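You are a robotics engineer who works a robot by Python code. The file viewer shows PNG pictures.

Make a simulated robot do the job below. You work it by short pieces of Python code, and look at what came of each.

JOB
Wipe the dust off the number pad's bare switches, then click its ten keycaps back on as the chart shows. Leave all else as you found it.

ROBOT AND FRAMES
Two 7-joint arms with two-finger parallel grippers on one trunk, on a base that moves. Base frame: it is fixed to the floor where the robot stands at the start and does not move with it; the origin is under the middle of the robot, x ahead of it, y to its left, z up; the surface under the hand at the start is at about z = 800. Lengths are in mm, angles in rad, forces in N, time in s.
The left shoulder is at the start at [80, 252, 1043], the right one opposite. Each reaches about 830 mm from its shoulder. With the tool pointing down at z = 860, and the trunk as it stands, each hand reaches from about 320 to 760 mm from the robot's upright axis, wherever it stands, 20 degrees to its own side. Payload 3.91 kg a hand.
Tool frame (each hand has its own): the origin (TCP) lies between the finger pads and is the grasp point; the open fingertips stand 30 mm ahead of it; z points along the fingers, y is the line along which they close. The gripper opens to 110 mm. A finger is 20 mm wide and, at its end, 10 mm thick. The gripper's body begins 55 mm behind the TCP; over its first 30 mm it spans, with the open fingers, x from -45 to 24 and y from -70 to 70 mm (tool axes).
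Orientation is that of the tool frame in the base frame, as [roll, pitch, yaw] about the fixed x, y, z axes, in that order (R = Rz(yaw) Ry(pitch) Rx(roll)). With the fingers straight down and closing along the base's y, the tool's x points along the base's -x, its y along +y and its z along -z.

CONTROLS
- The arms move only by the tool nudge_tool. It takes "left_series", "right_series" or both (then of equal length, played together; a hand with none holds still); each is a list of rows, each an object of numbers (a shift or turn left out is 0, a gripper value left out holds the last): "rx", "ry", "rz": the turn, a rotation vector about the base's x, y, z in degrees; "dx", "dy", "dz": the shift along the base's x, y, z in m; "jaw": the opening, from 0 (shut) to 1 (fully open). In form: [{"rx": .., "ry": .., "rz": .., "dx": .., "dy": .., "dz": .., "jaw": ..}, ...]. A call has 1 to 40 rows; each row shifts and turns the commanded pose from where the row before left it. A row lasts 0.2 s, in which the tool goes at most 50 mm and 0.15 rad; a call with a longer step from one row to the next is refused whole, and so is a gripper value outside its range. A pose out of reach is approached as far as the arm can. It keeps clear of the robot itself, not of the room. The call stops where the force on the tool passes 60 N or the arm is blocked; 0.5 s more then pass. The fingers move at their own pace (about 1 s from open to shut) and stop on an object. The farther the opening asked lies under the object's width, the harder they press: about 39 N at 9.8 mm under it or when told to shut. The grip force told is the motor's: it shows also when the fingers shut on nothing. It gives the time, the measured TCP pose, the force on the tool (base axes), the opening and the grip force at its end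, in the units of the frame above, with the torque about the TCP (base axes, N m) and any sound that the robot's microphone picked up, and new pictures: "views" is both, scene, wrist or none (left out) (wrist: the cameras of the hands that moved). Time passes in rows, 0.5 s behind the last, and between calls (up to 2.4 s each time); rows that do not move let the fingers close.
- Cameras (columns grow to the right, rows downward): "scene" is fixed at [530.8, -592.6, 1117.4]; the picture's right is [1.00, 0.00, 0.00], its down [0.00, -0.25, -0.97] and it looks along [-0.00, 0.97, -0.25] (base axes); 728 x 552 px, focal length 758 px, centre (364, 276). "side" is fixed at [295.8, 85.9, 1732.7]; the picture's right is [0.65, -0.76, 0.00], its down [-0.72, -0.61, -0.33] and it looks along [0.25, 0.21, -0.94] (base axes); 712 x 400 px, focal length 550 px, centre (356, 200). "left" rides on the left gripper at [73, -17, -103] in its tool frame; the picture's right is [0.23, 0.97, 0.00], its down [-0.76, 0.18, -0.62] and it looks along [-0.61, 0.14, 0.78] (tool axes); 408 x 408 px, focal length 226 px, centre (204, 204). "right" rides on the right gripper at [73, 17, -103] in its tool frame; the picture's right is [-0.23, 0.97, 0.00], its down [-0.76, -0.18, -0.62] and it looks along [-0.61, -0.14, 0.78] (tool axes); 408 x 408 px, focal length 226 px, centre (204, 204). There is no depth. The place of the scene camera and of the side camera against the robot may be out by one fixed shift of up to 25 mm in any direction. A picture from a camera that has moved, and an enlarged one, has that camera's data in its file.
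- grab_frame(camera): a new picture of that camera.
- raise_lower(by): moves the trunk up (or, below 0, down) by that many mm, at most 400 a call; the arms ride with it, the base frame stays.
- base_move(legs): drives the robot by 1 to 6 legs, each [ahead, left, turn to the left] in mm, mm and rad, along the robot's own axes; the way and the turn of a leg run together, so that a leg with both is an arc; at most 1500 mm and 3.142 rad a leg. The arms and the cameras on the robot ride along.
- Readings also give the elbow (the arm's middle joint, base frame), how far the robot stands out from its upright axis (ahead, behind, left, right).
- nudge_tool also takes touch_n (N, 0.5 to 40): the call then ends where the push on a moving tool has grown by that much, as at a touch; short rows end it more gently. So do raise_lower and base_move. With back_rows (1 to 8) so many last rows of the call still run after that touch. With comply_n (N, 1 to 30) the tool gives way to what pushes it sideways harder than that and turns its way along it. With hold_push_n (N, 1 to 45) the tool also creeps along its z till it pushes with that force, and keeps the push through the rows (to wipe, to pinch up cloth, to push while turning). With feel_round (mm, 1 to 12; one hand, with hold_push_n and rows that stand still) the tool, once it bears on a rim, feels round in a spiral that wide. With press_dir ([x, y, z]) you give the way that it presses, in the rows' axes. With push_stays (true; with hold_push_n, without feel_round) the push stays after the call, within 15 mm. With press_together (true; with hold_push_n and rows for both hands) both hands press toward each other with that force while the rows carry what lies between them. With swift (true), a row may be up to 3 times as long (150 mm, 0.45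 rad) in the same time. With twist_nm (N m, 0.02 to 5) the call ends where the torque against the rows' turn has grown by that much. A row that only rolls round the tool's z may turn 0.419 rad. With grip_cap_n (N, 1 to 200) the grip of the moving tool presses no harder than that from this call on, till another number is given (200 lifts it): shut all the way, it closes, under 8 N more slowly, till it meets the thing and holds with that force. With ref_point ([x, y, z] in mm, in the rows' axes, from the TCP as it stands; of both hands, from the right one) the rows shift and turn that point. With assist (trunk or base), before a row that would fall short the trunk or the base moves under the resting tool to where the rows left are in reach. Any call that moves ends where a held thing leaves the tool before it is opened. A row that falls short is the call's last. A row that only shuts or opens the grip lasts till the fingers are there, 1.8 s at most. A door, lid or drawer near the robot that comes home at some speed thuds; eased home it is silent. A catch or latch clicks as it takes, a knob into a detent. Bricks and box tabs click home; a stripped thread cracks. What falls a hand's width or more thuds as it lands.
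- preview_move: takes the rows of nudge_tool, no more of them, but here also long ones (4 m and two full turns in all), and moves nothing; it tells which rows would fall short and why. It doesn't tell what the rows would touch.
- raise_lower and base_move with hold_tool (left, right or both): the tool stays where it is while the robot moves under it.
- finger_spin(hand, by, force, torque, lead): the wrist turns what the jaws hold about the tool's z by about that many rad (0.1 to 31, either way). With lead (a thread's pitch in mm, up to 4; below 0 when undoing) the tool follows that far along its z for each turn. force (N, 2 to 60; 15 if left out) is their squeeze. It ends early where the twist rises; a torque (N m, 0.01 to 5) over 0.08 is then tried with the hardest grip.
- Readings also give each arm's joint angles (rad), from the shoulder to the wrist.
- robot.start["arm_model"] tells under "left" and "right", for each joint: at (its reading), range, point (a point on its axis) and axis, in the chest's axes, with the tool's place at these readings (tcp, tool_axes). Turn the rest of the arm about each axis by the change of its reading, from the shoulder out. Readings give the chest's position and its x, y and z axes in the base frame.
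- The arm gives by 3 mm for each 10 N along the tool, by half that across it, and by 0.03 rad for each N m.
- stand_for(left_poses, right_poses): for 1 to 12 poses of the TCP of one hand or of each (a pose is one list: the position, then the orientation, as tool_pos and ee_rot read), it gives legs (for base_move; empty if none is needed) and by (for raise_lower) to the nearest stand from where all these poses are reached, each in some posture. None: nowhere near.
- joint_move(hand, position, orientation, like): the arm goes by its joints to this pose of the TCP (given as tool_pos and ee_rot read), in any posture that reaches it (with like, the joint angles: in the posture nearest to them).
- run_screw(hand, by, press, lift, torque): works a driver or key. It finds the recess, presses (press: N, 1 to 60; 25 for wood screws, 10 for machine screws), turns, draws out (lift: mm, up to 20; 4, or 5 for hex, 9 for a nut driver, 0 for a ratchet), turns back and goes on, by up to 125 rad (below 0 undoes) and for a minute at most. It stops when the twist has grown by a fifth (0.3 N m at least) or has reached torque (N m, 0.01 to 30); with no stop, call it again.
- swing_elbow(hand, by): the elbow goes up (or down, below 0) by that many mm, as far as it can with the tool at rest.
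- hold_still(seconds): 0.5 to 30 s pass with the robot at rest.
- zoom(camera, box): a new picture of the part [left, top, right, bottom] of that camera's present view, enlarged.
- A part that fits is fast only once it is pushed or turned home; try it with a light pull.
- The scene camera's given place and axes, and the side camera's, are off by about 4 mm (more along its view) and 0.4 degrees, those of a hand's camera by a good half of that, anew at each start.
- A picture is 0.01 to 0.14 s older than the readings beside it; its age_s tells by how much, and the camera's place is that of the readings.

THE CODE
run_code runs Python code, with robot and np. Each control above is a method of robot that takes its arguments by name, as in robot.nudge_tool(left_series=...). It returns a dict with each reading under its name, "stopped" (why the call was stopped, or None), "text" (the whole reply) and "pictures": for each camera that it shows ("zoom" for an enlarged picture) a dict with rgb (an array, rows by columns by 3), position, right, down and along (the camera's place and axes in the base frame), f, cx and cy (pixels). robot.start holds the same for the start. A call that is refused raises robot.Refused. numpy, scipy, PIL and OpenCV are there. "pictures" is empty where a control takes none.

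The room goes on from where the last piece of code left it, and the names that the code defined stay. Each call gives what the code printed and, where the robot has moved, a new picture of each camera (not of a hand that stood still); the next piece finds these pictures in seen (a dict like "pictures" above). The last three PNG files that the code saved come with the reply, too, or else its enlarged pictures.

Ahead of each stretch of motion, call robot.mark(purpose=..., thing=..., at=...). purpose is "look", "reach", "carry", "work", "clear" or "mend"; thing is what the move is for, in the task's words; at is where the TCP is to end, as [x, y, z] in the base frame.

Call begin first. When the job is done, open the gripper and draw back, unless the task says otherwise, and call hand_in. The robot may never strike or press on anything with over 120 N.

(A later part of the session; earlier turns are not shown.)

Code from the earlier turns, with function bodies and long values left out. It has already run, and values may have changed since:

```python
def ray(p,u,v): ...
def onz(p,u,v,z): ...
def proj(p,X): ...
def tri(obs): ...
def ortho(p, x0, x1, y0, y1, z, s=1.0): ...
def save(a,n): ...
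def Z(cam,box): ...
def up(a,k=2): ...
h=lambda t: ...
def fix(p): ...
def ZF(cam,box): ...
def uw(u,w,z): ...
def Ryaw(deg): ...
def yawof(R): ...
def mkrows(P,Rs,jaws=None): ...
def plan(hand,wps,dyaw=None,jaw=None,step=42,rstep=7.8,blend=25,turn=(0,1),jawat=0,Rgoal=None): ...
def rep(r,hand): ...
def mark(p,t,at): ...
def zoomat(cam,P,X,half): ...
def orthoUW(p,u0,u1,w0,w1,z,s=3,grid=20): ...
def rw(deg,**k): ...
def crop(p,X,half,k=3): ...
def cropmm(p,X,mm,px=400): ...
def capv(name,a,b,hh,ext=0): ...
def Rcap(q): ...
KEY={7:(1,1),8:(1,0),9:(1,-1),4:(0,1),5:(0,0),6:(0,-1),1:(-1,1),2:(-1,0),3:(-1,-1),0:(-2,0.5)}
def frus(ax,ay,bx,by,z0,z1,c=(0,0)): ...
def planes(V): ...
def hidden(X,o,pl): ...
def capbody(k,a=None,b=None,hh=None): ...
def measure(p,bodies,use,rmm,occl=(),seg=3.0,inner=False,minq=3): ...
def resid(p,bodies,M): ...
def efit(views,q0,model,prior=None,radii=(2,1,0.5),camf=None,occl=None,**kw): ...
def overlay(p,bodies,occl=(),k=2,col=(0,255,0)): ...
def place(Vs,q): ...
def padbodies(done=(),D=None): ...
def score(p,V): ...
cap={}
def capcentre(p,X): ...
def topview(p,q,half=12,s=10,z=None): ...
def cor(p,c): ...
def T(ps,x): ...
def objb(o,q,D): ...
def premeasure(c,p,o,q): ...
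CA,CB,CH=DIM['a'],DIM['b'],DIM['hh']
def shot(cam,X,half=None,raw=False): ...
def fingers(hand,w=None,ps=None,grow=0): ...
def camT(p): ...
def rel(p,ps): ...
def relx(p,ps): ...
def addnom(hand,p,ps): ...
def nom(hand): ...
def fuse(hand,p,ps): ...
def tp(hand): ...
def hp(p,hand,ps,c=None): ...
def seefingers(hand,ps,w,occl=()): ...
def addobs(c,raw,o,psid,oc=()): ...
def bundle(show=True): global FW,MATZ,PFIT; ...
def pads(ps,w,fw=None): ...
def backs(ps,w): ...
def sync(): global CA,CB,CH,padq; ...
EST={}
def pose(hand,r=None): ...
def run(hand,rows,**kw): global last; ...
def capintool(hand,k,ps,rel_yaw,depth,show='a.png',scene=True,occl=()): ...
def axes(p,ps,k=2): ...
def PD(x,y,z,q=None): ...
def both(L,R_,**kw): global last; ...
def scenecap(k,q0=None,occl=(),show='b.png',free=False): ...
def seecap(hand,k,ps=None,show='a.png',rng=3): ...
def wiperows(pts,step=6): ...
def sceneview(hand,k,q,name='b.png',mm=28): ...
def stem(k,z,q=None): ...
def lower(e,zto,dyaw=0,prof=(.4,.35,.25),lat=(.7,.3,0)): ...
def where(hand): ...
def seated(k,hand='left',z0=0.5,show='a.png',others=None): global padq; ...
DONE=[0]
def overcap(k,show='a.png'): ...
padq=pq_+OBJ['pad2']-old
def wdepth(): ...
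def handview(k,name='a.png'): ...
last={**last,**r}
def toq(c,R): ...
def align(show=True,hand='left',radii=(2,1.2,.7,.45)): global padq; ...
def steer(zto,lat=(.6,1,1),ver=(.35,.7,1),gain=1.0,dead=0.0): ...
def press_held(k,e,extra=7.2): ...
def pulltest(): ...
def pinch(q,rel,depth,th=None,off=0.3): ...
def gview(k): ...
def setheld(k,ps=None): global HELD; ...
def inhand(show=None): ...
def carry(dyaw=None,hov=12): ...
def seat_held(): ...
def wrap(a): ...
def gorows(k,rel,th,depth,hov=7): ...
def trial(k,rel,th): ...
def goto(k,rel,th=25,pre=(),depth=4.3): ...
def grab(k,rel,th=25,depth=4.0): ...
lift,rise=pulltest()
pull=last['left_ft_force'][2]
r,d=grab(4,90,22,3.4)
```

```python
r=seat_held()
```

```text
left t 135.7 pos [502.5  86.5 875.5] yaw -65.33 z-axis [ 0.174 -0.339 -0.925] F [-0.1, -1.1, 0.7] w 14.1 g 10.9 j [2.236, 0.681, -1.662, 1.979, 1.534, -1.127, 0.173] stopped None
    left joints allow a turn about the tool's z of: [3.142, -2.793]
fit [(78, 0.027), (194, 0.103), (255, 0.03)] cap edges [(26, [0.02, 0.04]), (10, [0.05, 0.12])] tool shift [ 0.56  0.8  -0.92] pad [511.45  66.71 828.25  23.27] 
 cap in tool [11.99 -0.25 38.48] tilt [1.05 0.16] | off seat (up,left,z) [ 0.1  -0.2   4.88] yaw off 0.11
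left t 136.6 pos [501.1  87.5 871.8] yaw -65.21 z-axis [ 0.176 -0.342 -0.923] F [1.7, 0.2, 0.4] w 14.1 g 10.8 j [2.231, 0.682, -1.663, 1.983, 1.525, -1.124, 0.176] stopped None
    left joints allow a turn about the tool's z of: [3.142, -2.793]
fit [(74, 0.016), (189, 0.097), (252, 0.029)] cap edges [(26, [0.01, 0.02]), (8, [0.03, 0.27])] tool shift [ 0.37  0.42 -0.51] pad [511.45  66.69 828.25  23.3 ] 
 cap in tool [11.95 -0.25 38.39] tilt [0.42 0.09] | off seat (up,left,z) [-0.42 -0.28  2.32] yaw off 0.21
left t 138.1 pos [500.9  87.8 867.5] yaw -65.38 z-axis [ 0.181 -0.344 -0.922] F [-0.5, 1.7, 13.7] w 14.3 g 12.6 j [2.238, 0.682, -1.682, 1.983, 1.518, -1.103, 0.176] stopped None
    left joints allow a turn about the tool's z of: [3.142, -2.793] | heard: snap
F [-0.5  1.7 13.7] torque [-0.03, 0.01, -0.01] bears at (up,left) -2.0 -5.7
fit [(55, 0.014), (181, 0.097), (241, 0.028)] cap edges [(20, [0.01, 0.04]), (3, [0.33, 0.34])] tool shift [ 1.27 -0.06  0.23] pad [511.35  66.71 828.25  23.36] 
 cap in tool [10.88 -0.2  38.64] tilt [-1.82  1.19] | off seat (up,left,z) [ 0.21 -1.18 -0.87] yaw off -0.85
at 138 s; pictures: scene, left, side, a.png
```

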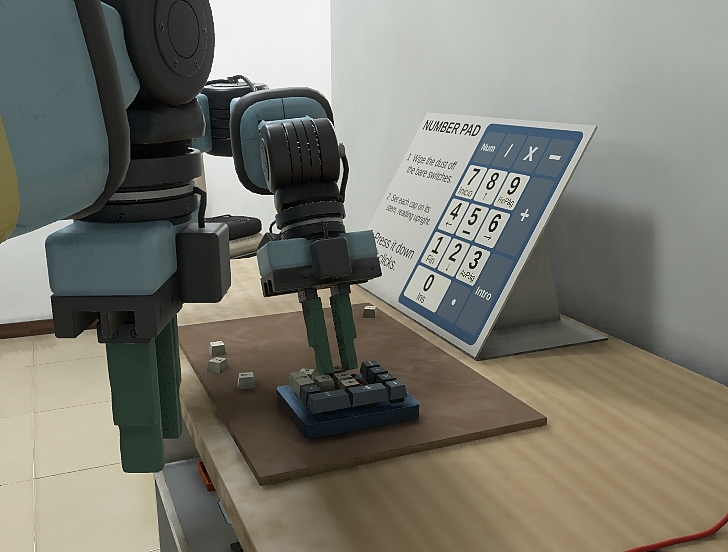

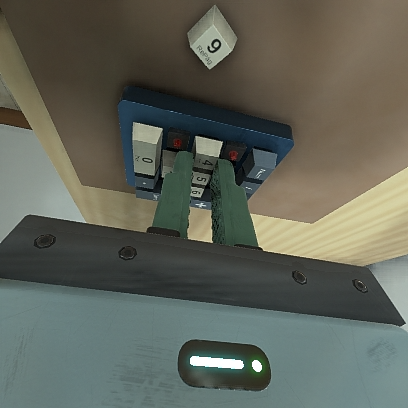

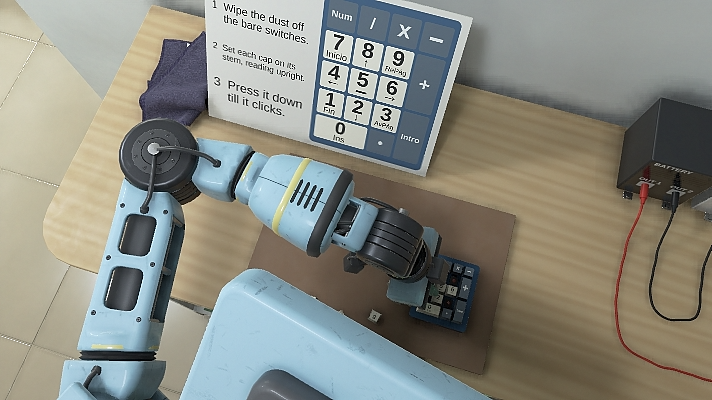

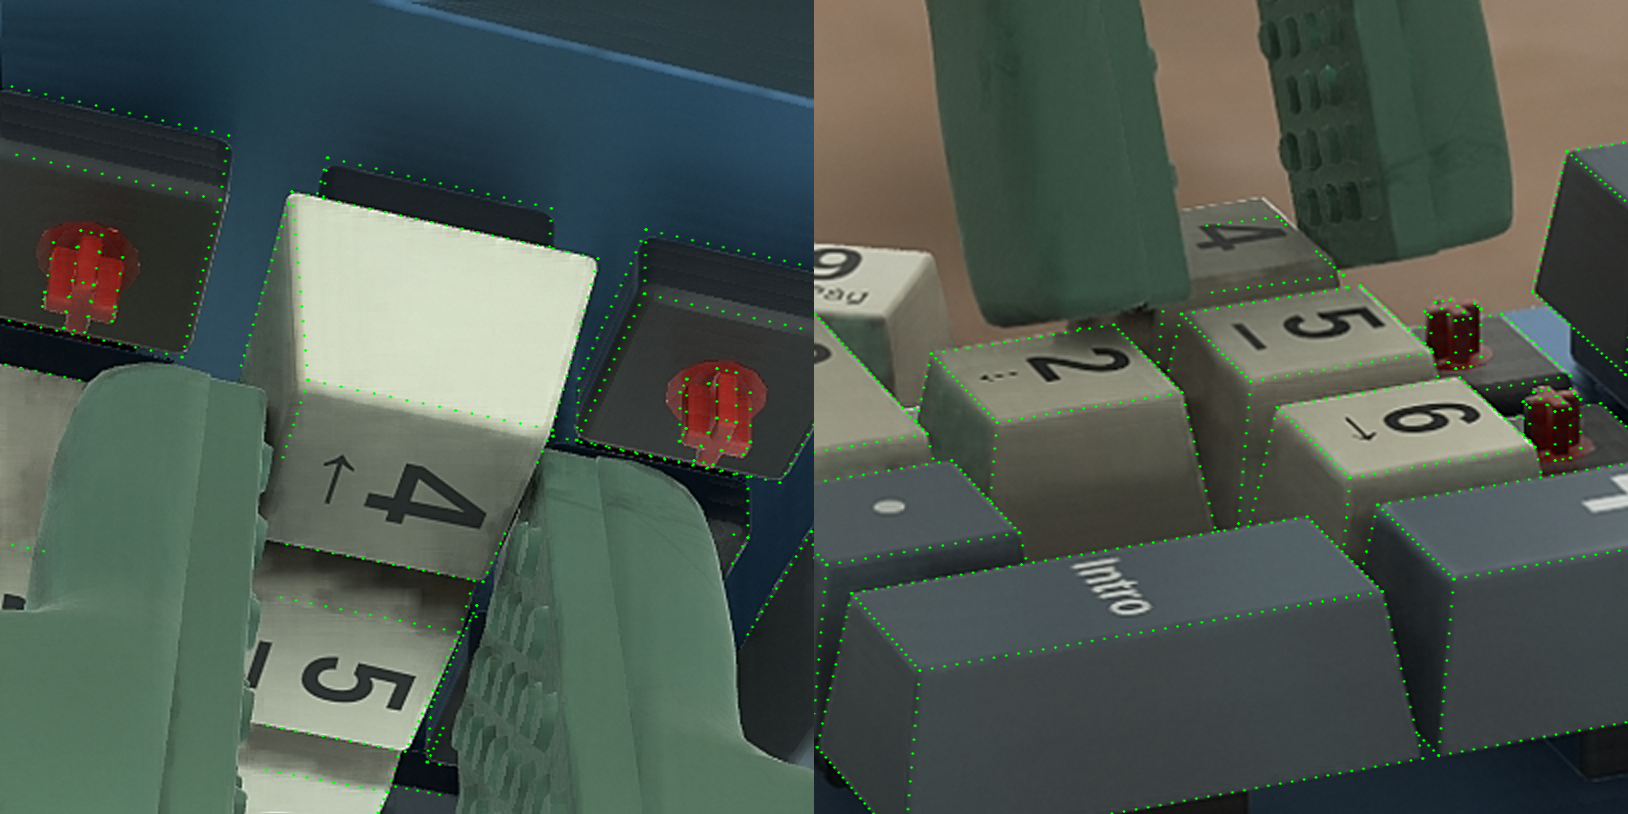

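```python
padq[:4]=[511.45,66.69,828.25,23.28]
lift,rise=pulltest();pull=last['left_ft_force'][2]
if rise<0.5 and (pull<-1 or lift>.3):
    DONE.append(4);r=goto(8,180,22,[dict(dz=-max(lift,0)/1000,jaw=19/110),{}]);overcap(8)
```

```text
left t 138.7 pos [501.2  87.6 867.5] yaw -65.27 z-axis [ 0.174 -0.338 -0.925] F [-0.2, -0.6, -0.8] w 14.3 g 12.2 j [2.238, 0.681, -1.681, 1.981, 1.525, -1.112, 0.175] stopped None
    left joints allow a turn about the tool's z of: [3.142, -2.793]
pull: pad rose 0.08 at the key, cap rose -0.07 off the pad 1
at 139 s; pictures: scene, side, 531_zoom.png
```

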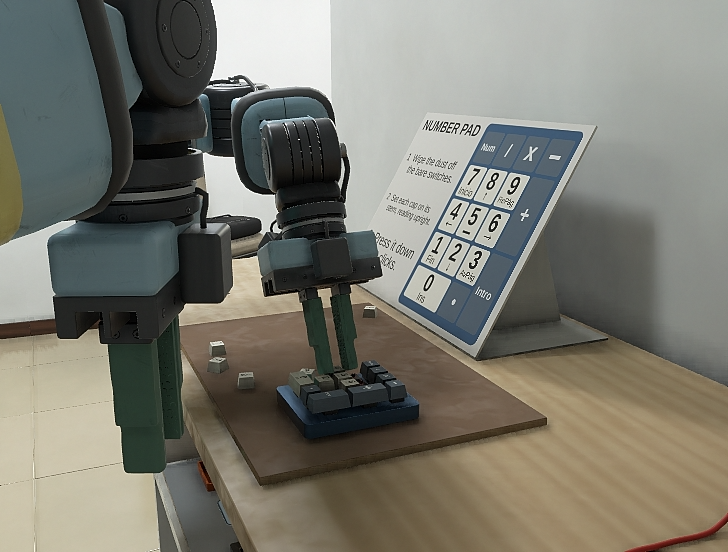

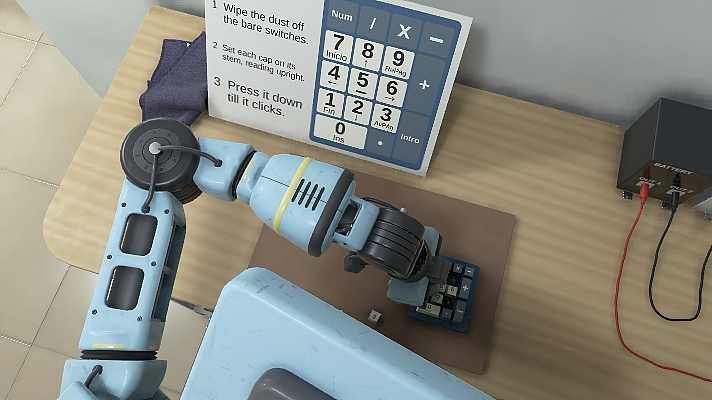

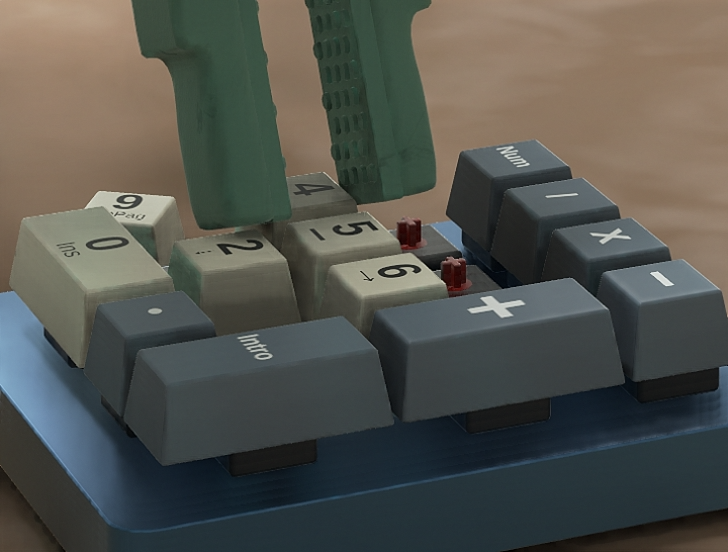

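```python
last['left_ft_force']=[0,0,-0.3];lift,rise=pulltest();pull=last['left_ft_force'][2]
if rise<0.5 and (pull<-1 or lift>.3):
    DONE.append(4);r=goto(8,180,22,[dict(dz=-max(lift,0)/1000,jaw=19/110),{}]);overcap(8)
```

```text
left t 139.4 pos [502.   86.3 868.4] yaw -65.29 z-axis [ 0.173 -0.339 -0.925] F [0.0, -1.0, -3.1] w 14.3 g 12.1 j [2.238, 0.679, -1.679, 1.981, 1.527, -1.112, 0.175] stopped None
    left joints allow a turn about the tool's z of: [3.142, -2.793]
pull: pad rose 0.68 at the key, cap rose -1.78 off the pad 1
left t 140.4 pos [502.   85.6 870.5] yaw -65.32 z-axis [ 0.182 -0.339 -0.923] F [-0.2, -0.3, 0.7] w 19.4 g 0.0 j [2.241, 0.681, -1.677, 1.983, 1.524, -1.114, 0.178] stopped None
    left joints allow a turn about the tool's z of: [3.142, -2.793]
left t 143.4 pos [405.5 120.5 857.3] yaw 9.72 z-axis [ 0.367  0.068 -0.928] F [-1.1, 0.8, -0.6] w 24.5 g 0.1 j [2.311, 0.579, -1.765, 2.381, 1.236, -1.559, 1.99] stopped None
    left joints allow a turn about the tool's z of: [5.061, -1.047]
cap 8 [408.24 119.81 190.12] moved by [-0.7  -0.19  0.24] [(30, 0.032)]
fit [(24, 0.033), (28, 0.056)] tool shift [ 0.59 -0.16  0.14] tips from cap top (cap axes) [-8.49 -1.22 10.69]
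at 143 s; pictures: scene, left, side, a.png
```

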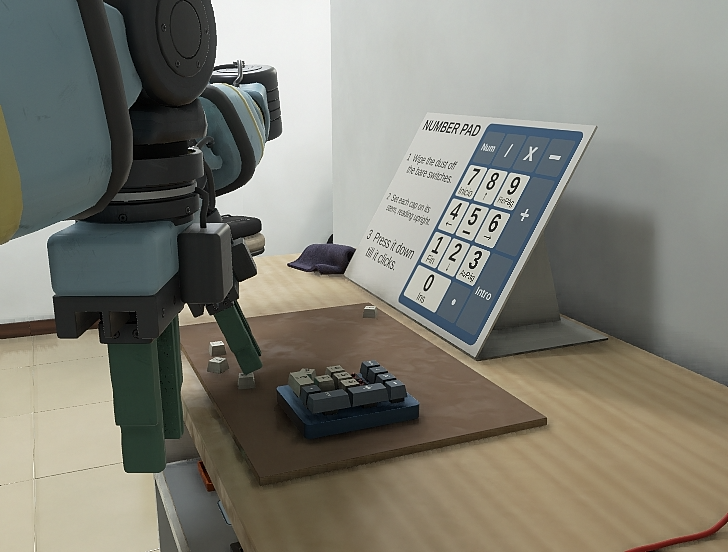

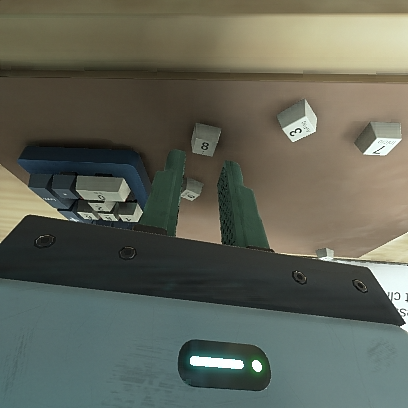

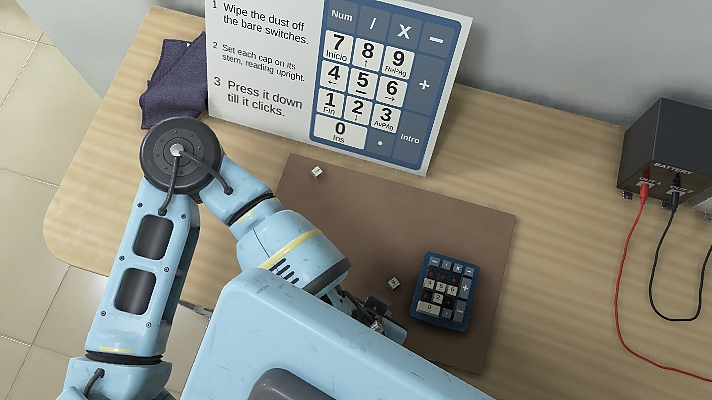

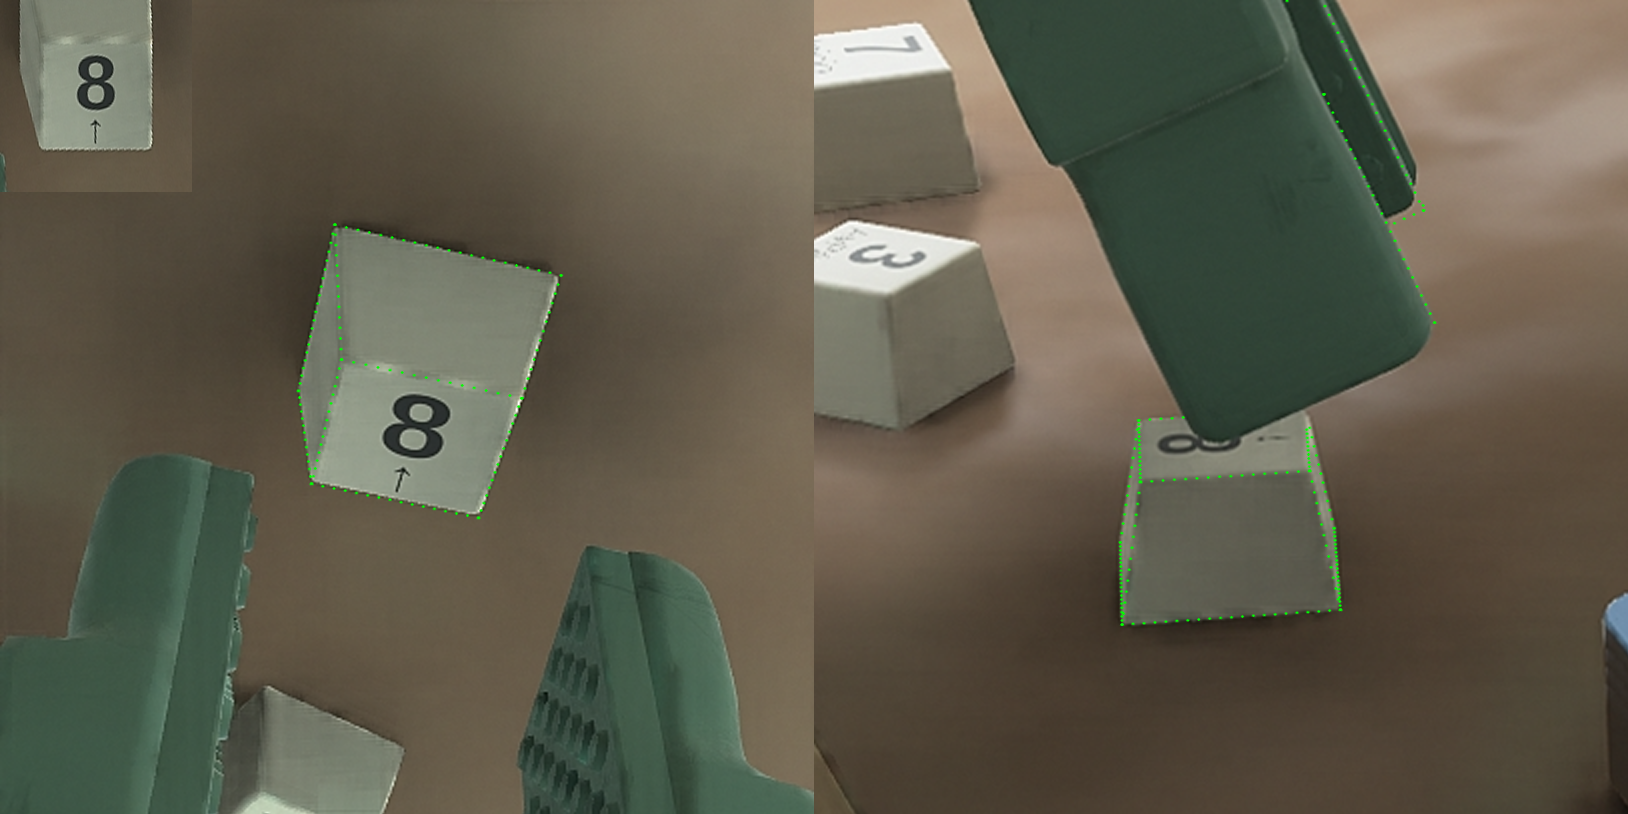

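```python
def refitpad(side=True):
    PB,n_=padbodies(DONE);keys=list(KEY);use=list(range(7))+[7+keys.index(d) for d in DONE]
    vs=[shot('scene',PD(0,-8,836))]+([shot('side',PD(0,-8,836),70)] if side else [])
    x,st,_=efit(vs,[0,0,0],lambda x,i:(place(PB,padq+[x[0],x[1],0,x[2],0,0]),use),radii=(2,1,.5))
    padq[[0,1,3]]+=x;print('pad',padq[:4].round(2),st)
refitpad()
r,d=grab(8,180,22,3.6)
if r['left_ft_force'][2]<1.8 and 2<d<4.8: C,e=carry()
```

```text
pad [511.38  66.72 828.25  23.37] [(166, 0.034), (228, 0.038)]
left t 145.5 pos [405.6 119.  848.6] yaw 10.14 z-axis [ 0.368  0.064 -0.928] F [0.0, -0.2, -0.4] w 14.1 g 10.5 j [2.288, 0.579, -1.78, 2.377, 1.201, -1.55, 2.0] stopped None
    left joints allow a turn about the tool's z of: [5.236, -1.047]
in hand [12.99 -0.12 38.6 ] tilt [ 0.3 -1.5] [(34, 0.014)]
depth 2.57
left t 151.0 pos [532.1  74.5 879.7] yaw -156.57 z-axis [-0.347 -0.153 -0.925] F [0.4, 0.2, -0.6] w 14.1 g 10.3 j [2.157, 0.36, -1.557, 1.333, 1.958, -1.658, -1.738] stopped None
    left joints allow a turn about the tool's z of: [1.222, -5.236]
fit [(121, 0.028), (222, 0.04), (254, 0.036)] cap edges [(25, [0.03, 0.08]), (17, [0.03, 0.04])] tool shift [0.35 0.4  0.39] pad [511.35  66.78 828.25  23.32] 
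 cap in tool [12.96 -0.12 38.94] tilt [-0.01 -0.24] | off seat (up,left,z) [ 1.43 -1.03 10.79] yaw off -0.50
at 151 s; pictures: scene, left, side, g.png, a.png
```

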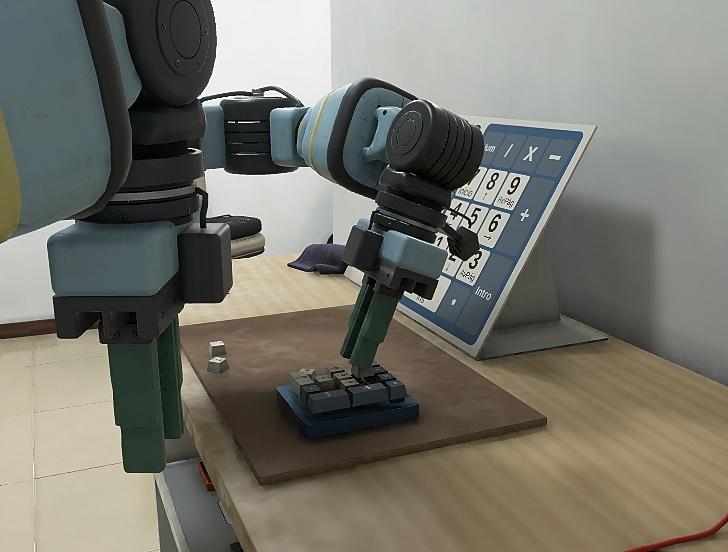

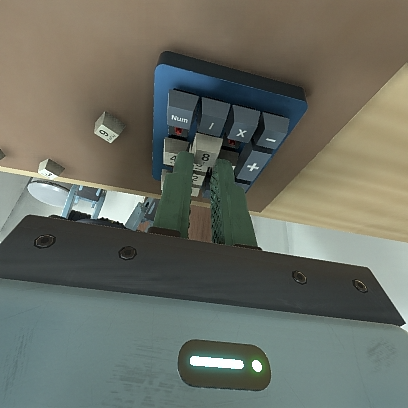

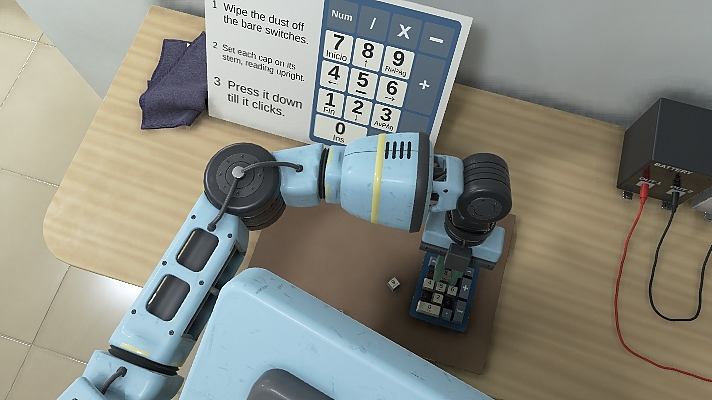

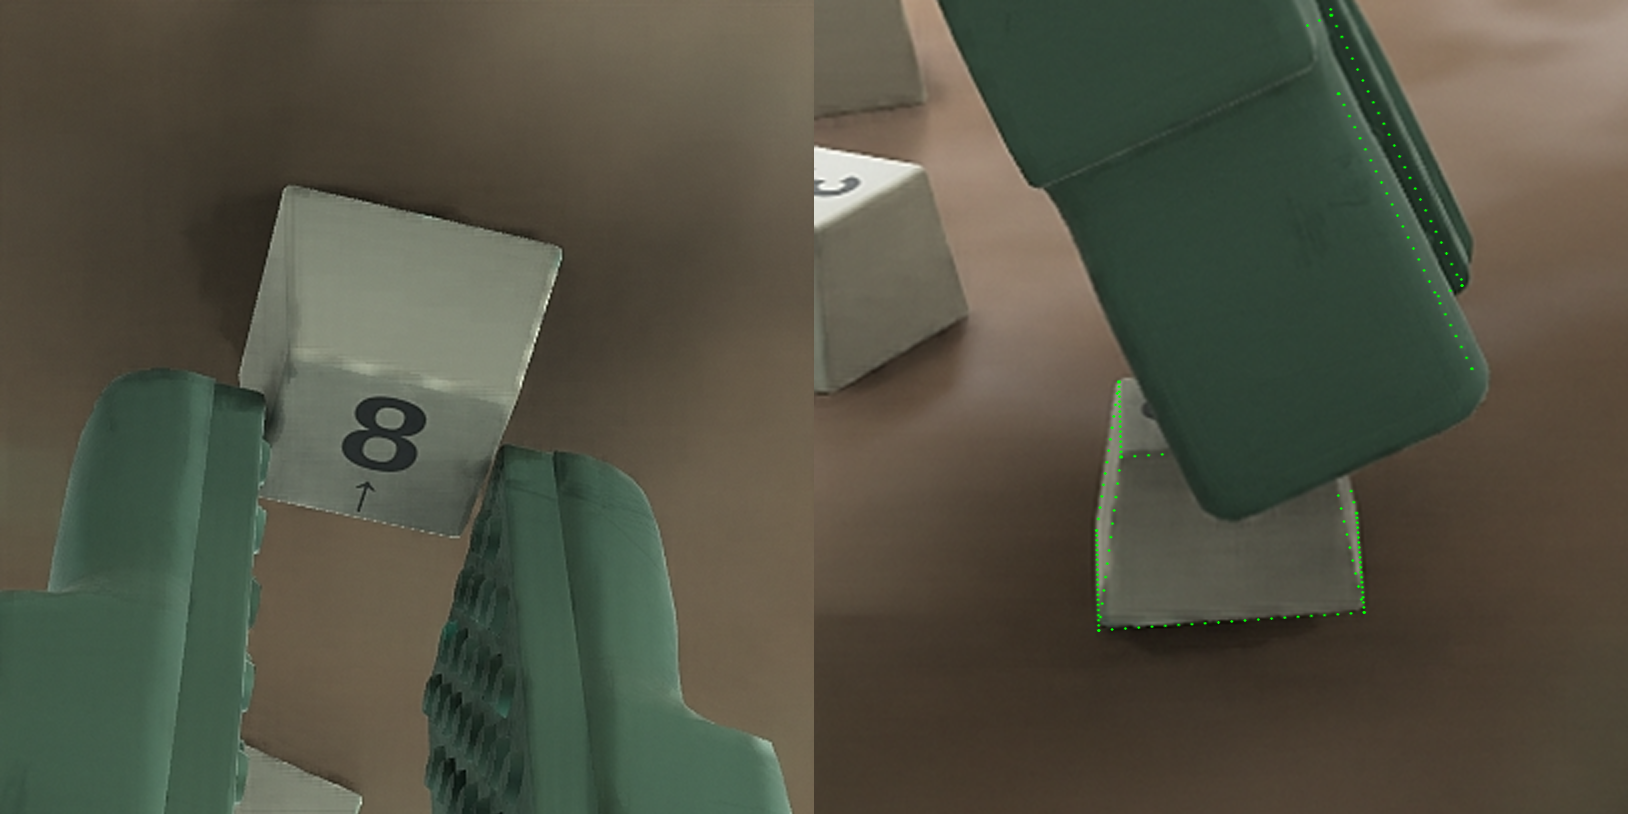

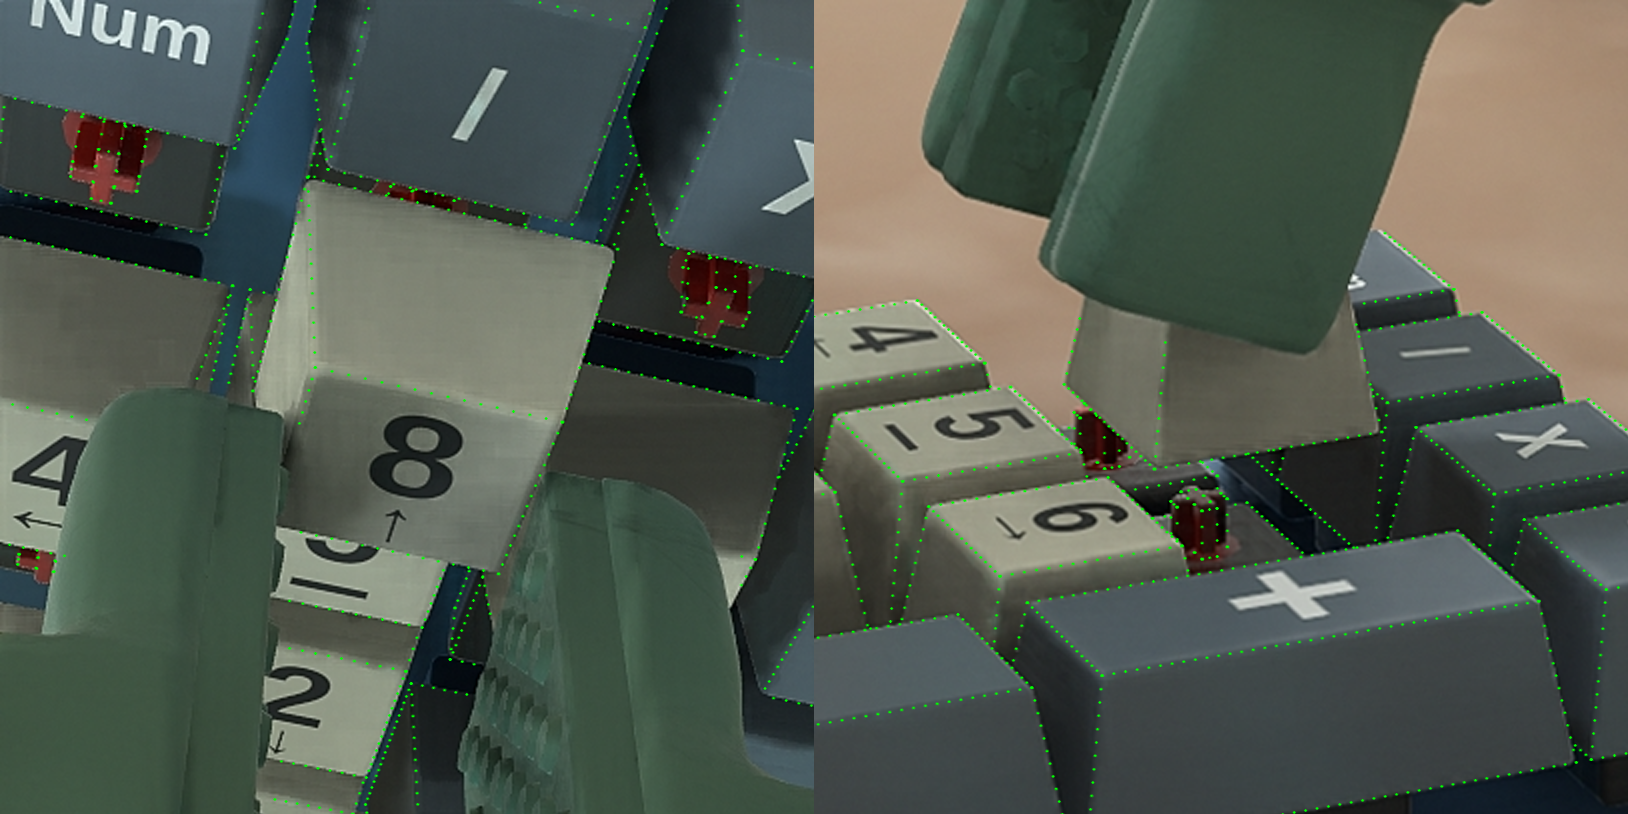

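```python
r=seat_held()
```

```text
left t 151.8 pos [531.   74.1 874.7] yaw -156.45 z-axis [-0.347 -0.154 -0.925] F [-0.2, 0.6, -0.1] w 14.1 g 10.4 j [2.149, 0.365, -1.559, 1.344, 1.951, -1.649, -1.733] stopped None
    left joints allow a turn about the tool's z of: [1.222, -5.236]
fit [(113, 0.045), (213, 0.059), (234, 0.035)] cap edges [(20, [0.05, 0.09]), (8, [0.02, 0.04])] tool shift [ 0.42 -0.13 -0.04] pad [511.35  66.78 828.25  23.34] 
 cap in tool [13.   -0.12 38.96] tilt [-0.35 -0.05] | off seat (up,left,z) [-0.39 -0.26  5.41] yaw off -0.50
left t 152.7 pos [531.3  75.3 872.5] yaw -156.45 z-axis [-0.347 -0.154 -0.925] F [0.7, -0.4, 0.7] w 14.1 g 10.7 j [2.166, 0.367, -1.587, 1.347, 1.97, -1.63, -1.74] stopped None
    left joints allow a turn about the tool's z of: [1.222, -5.236]
fit [(95, 0.05), (209, 0.05), (228, 0.039)] cap edges [(14, [0.09, 0.24]), (7, [0.03, 0.06])] tool shift [-0.06  0.62 -0.46] pad [511.37  66.76 828.25  23.31] 
 cap in tool [13.07 -0.15 39.24] tilt [3.05 0.19] | off seat (up,left,z) [-0.38  0.34  1.9 ] yaw off 0.96
left t 154.2 pos [531.4  74.5 868.8] yaw -156.50 z-axis [-0.346 -0.156 -0.925] F [-1.0, 0.8, 12.8] w 14.2 g 12.2 j [2.157, 0.365, -1.585, 1.342, 1.963, -1.627, -1.745] stopped None
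    left joints allow a turn about the tool's z of: [1.222, -5.236] | heard: snap
F [-1.   0.8 12.8] torque [0.04, 0.07, 0.04] bears at (up,left) -2.3 2.3
fit [(96, 0.026), (196, 0.06), (207, 0.036)] cap edges [(17, [0.01, 0.03]), (3, [0.0, 0.0])] tool shift [-0.12  1.04 -0.04] pad [511.35  66.77 828.25  23.35] 
 cap in tool [12.64 -0.2  37.94] tilt [ 0.46 -0.2 ] | off seat (up,left,z) [ 0.04  0.02 -0.03] yaw off -0.11
at 154 s; pictures: scene, left, side, a.png
```

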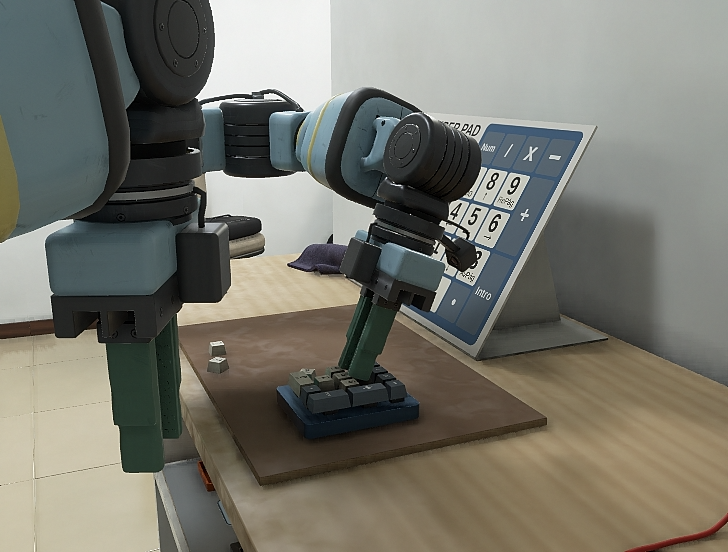

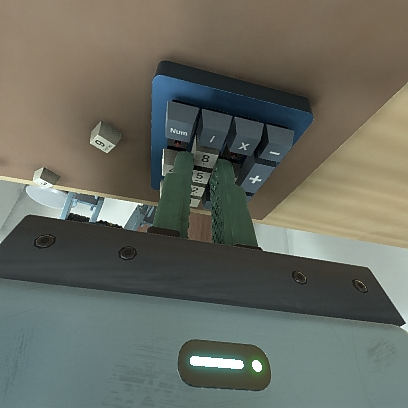

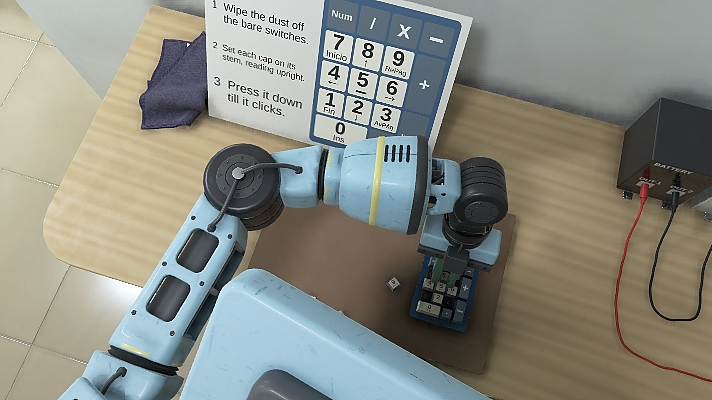

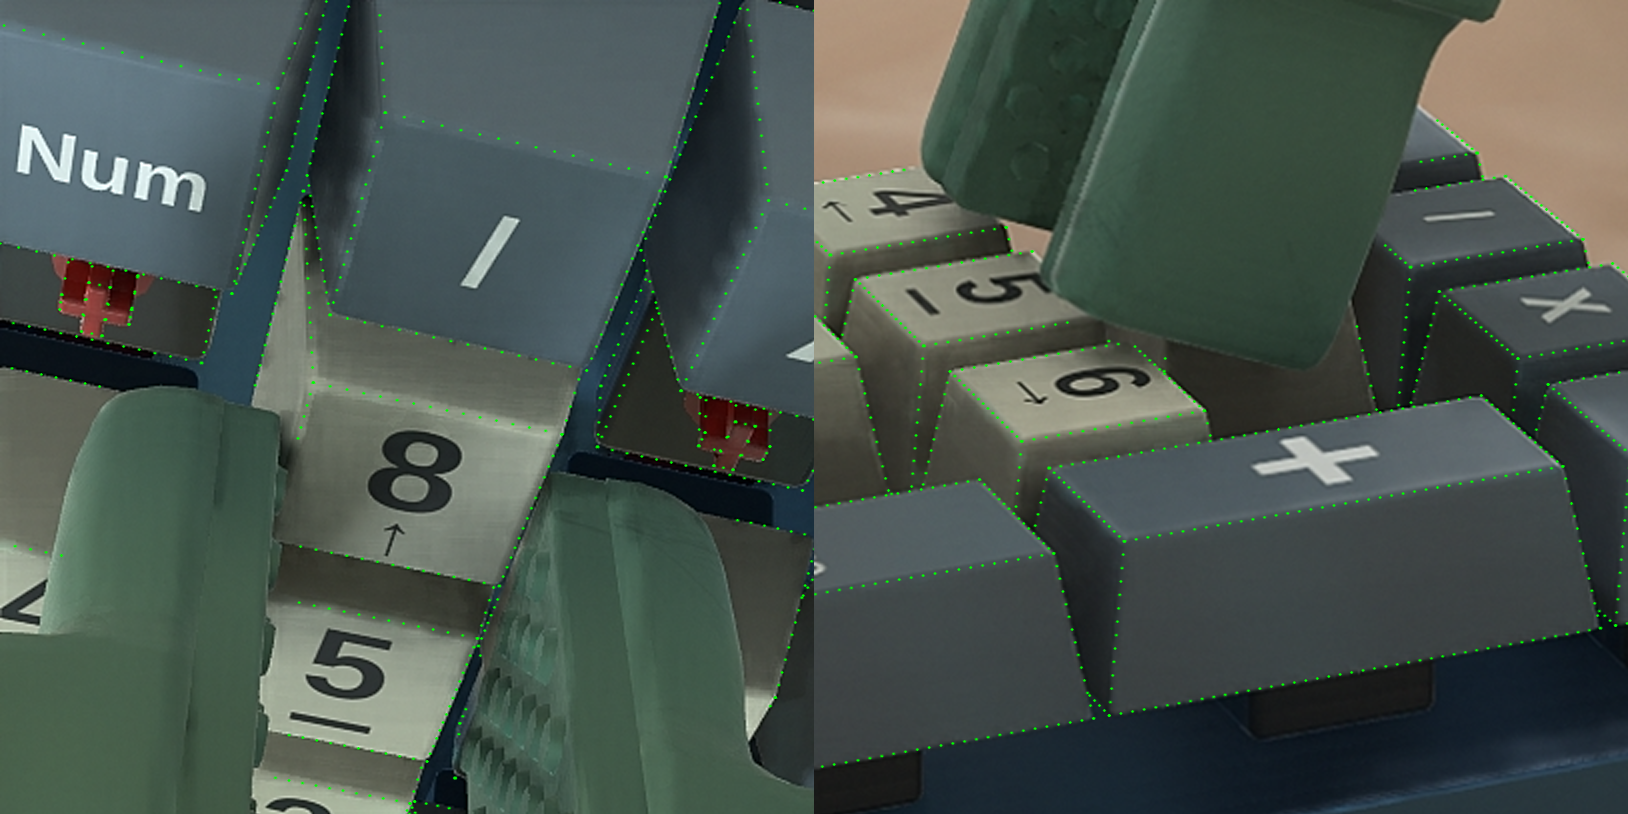

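```python
lift,rise=pulltest();pull=last['left_ft_force'][2]
if pull<-1 or lift>.3:
    DONE.append(8);trial(7,90,22);r=goto(7,90,22,[dict(dz=-max(lift,0)/1000,jaw=19/110),{}],3);overcap(7)
```

```text
left t 154.9 pos [531.5  74.5 868.7] yaw -156.38 z-axis [-0.348 -0.153 -0.925] F [0.3, 0.1, -2.3] w 14.2 g 11.6 j [2.157, 0.365, -1.583, 1.346, 1.962, -1.63, -1.742] stopped None
    left joints allow a turn about the tool's z of: [1.222, -5.236]
pull: pad rose 0.05 at the key, cap rose 0.07 off the pad 2
7 90 22 every row is in reach
left t 156.3 pos [532.1  75.7 870.5] yaw -156.38 z-axis [-0.348 -0.153 -0.925] F [0.4, 0.4, -0.1] w 19.1 g 0.0 j [2.159, 0.365, -1.581, 1.346, 1.962, -1.63, -1.74] stopped None
    left joints allow a turn about the tool's z of: [1.222, -5.236]
left t 159.9 pos [359.4 220.4 858.7] yaw -67.76 z-axis [ 0.138 -0.344 -0.929] F [1.2, -0.4, -0.2] w 24.1 g 0.0 j [2.246, 1.29, -1.716, 2.51, 1.532, -1.138, 0.038] stopped None
    left joints allow a turn about the tool's z of: [2.967, -2.967]
cap 7 [358.89 216.62  21.82] moved by [-0.61 -0.41 -0.64] [(30, 0.038)]
fit [(24, 0.065), (42, 0.028)] tool shift [ 0.99 -0.1  -0.4 ] tips from cap top (cap axes) [ 1.4  -8.25 11.17]
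at 160 s; pictures: scene, left, side, a.png
```

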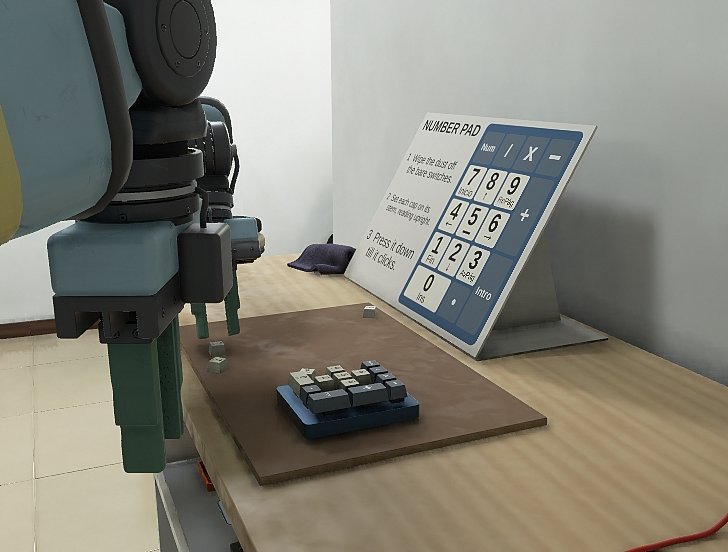

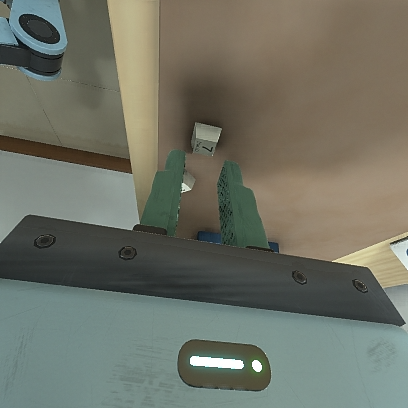

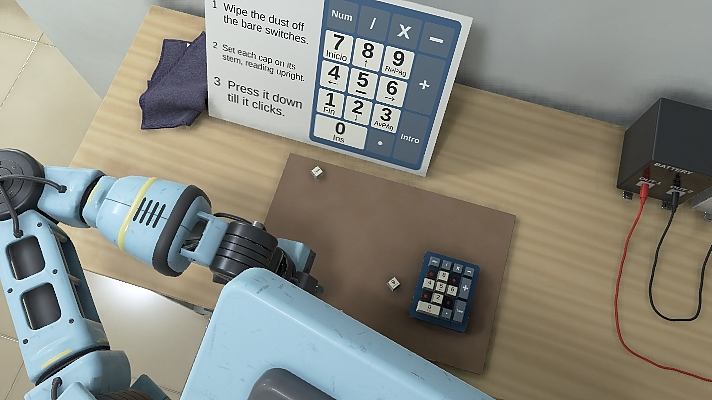

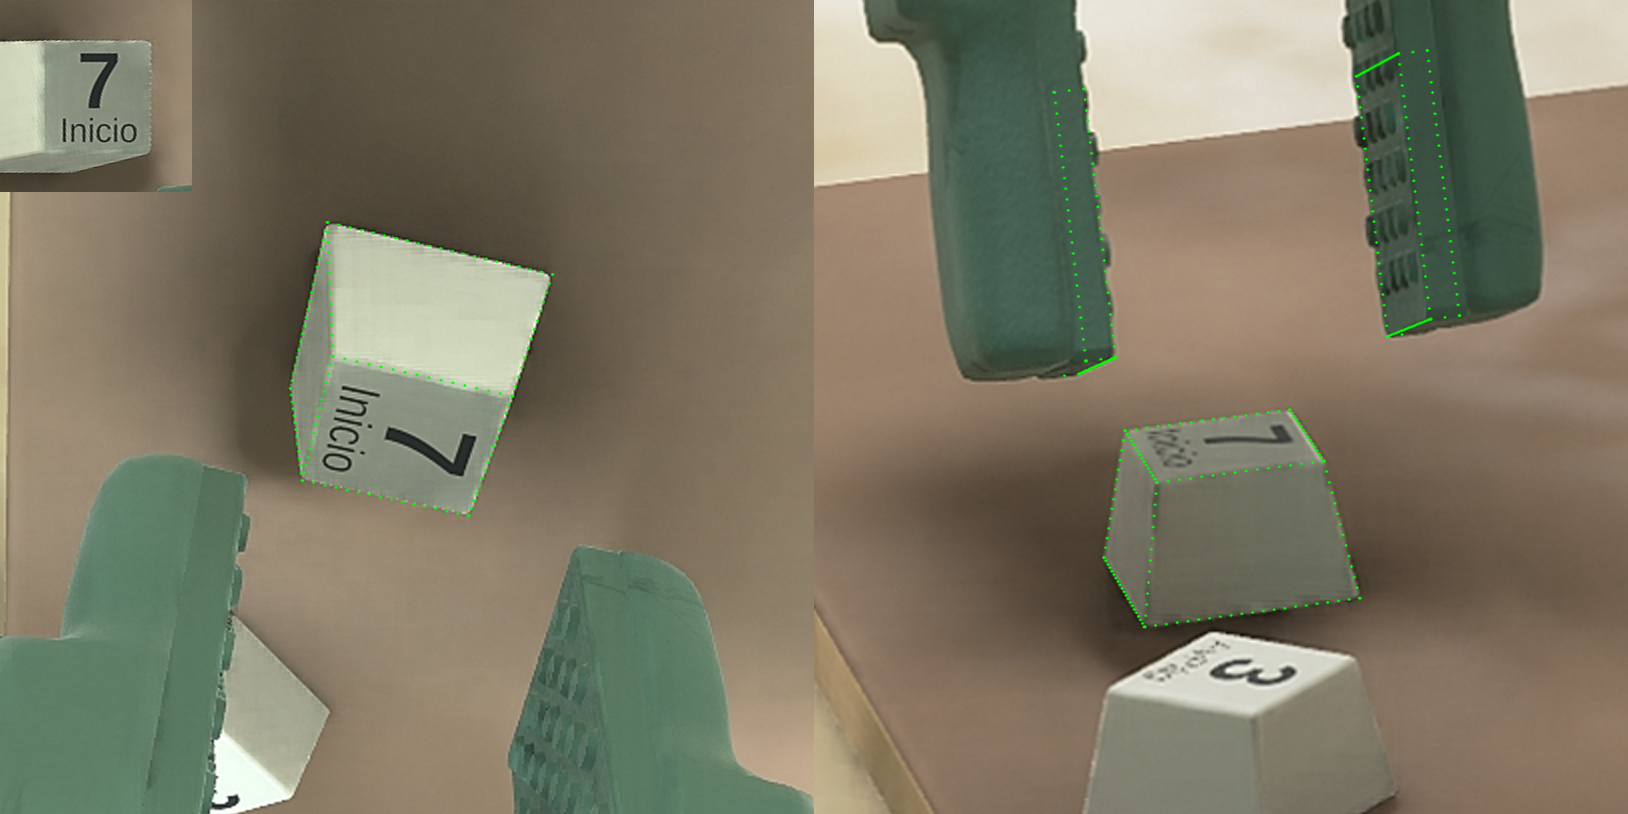

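```python
refitpad()
cap[7][:3]+=Rcap(cap[7])@np.array([1.2,0,0])
r,d=grab(7,90,22,3.0)
if r['left_ft_force'][2]<1.8 and 1.6<d<3.3: C,e=carry()
```

```text
pad [511.37  66.74 828.25  23.38] [(166, 0.034), (245, 0.036)]
left t 161.9 pos [359.6 220.2 848.4] yaw -67.78 z-axis [ 0.137 -0.345 -0.929] F [0.4, -0.2, 0.7] w 14.0 g 11.0 j [2.22, 1.288, -1.73, 2.508, 1.496, -1.121, 0.04] stopped None
    left joints allow a turn about the tool's z of: [0.0, 0.0]
in hand [12.67 -0.24 38.84] tilt [1.9 1.4] [(34, 0.016)]
depth 2.47
left t 164.2 pos [518.3  93.3 881.8] yaw -66.89 z-axis [ 0.146 -0.341 -0.929] F [0.3, 0.1, 0.0] w 13.7 g 11.3 j [2.243, 0.674, -1.653, 1.897, 1.611, -1.145, 0.056] stopped None
    left joints allow a turn about the tool's z of: [2.967, -2.967]
fit [(115, 0.022), (271, 0.059), (287, 0.038)] cap edges [(22, [0.01, 0.04]), (21, [0.04, 0.08])] tool shift [ 0.24  0.47 -0.47] pad [511.34  66.78 828.25  23.37] 
 cap in tool [12.54 -0.25 38.77] tilt [0.32 1.03] | off seat (up,left,z) [-1.48 -0.05 11.94] yaw off -0.87
at 164 s; pictures: scene, left, side, g.png, a.png
```

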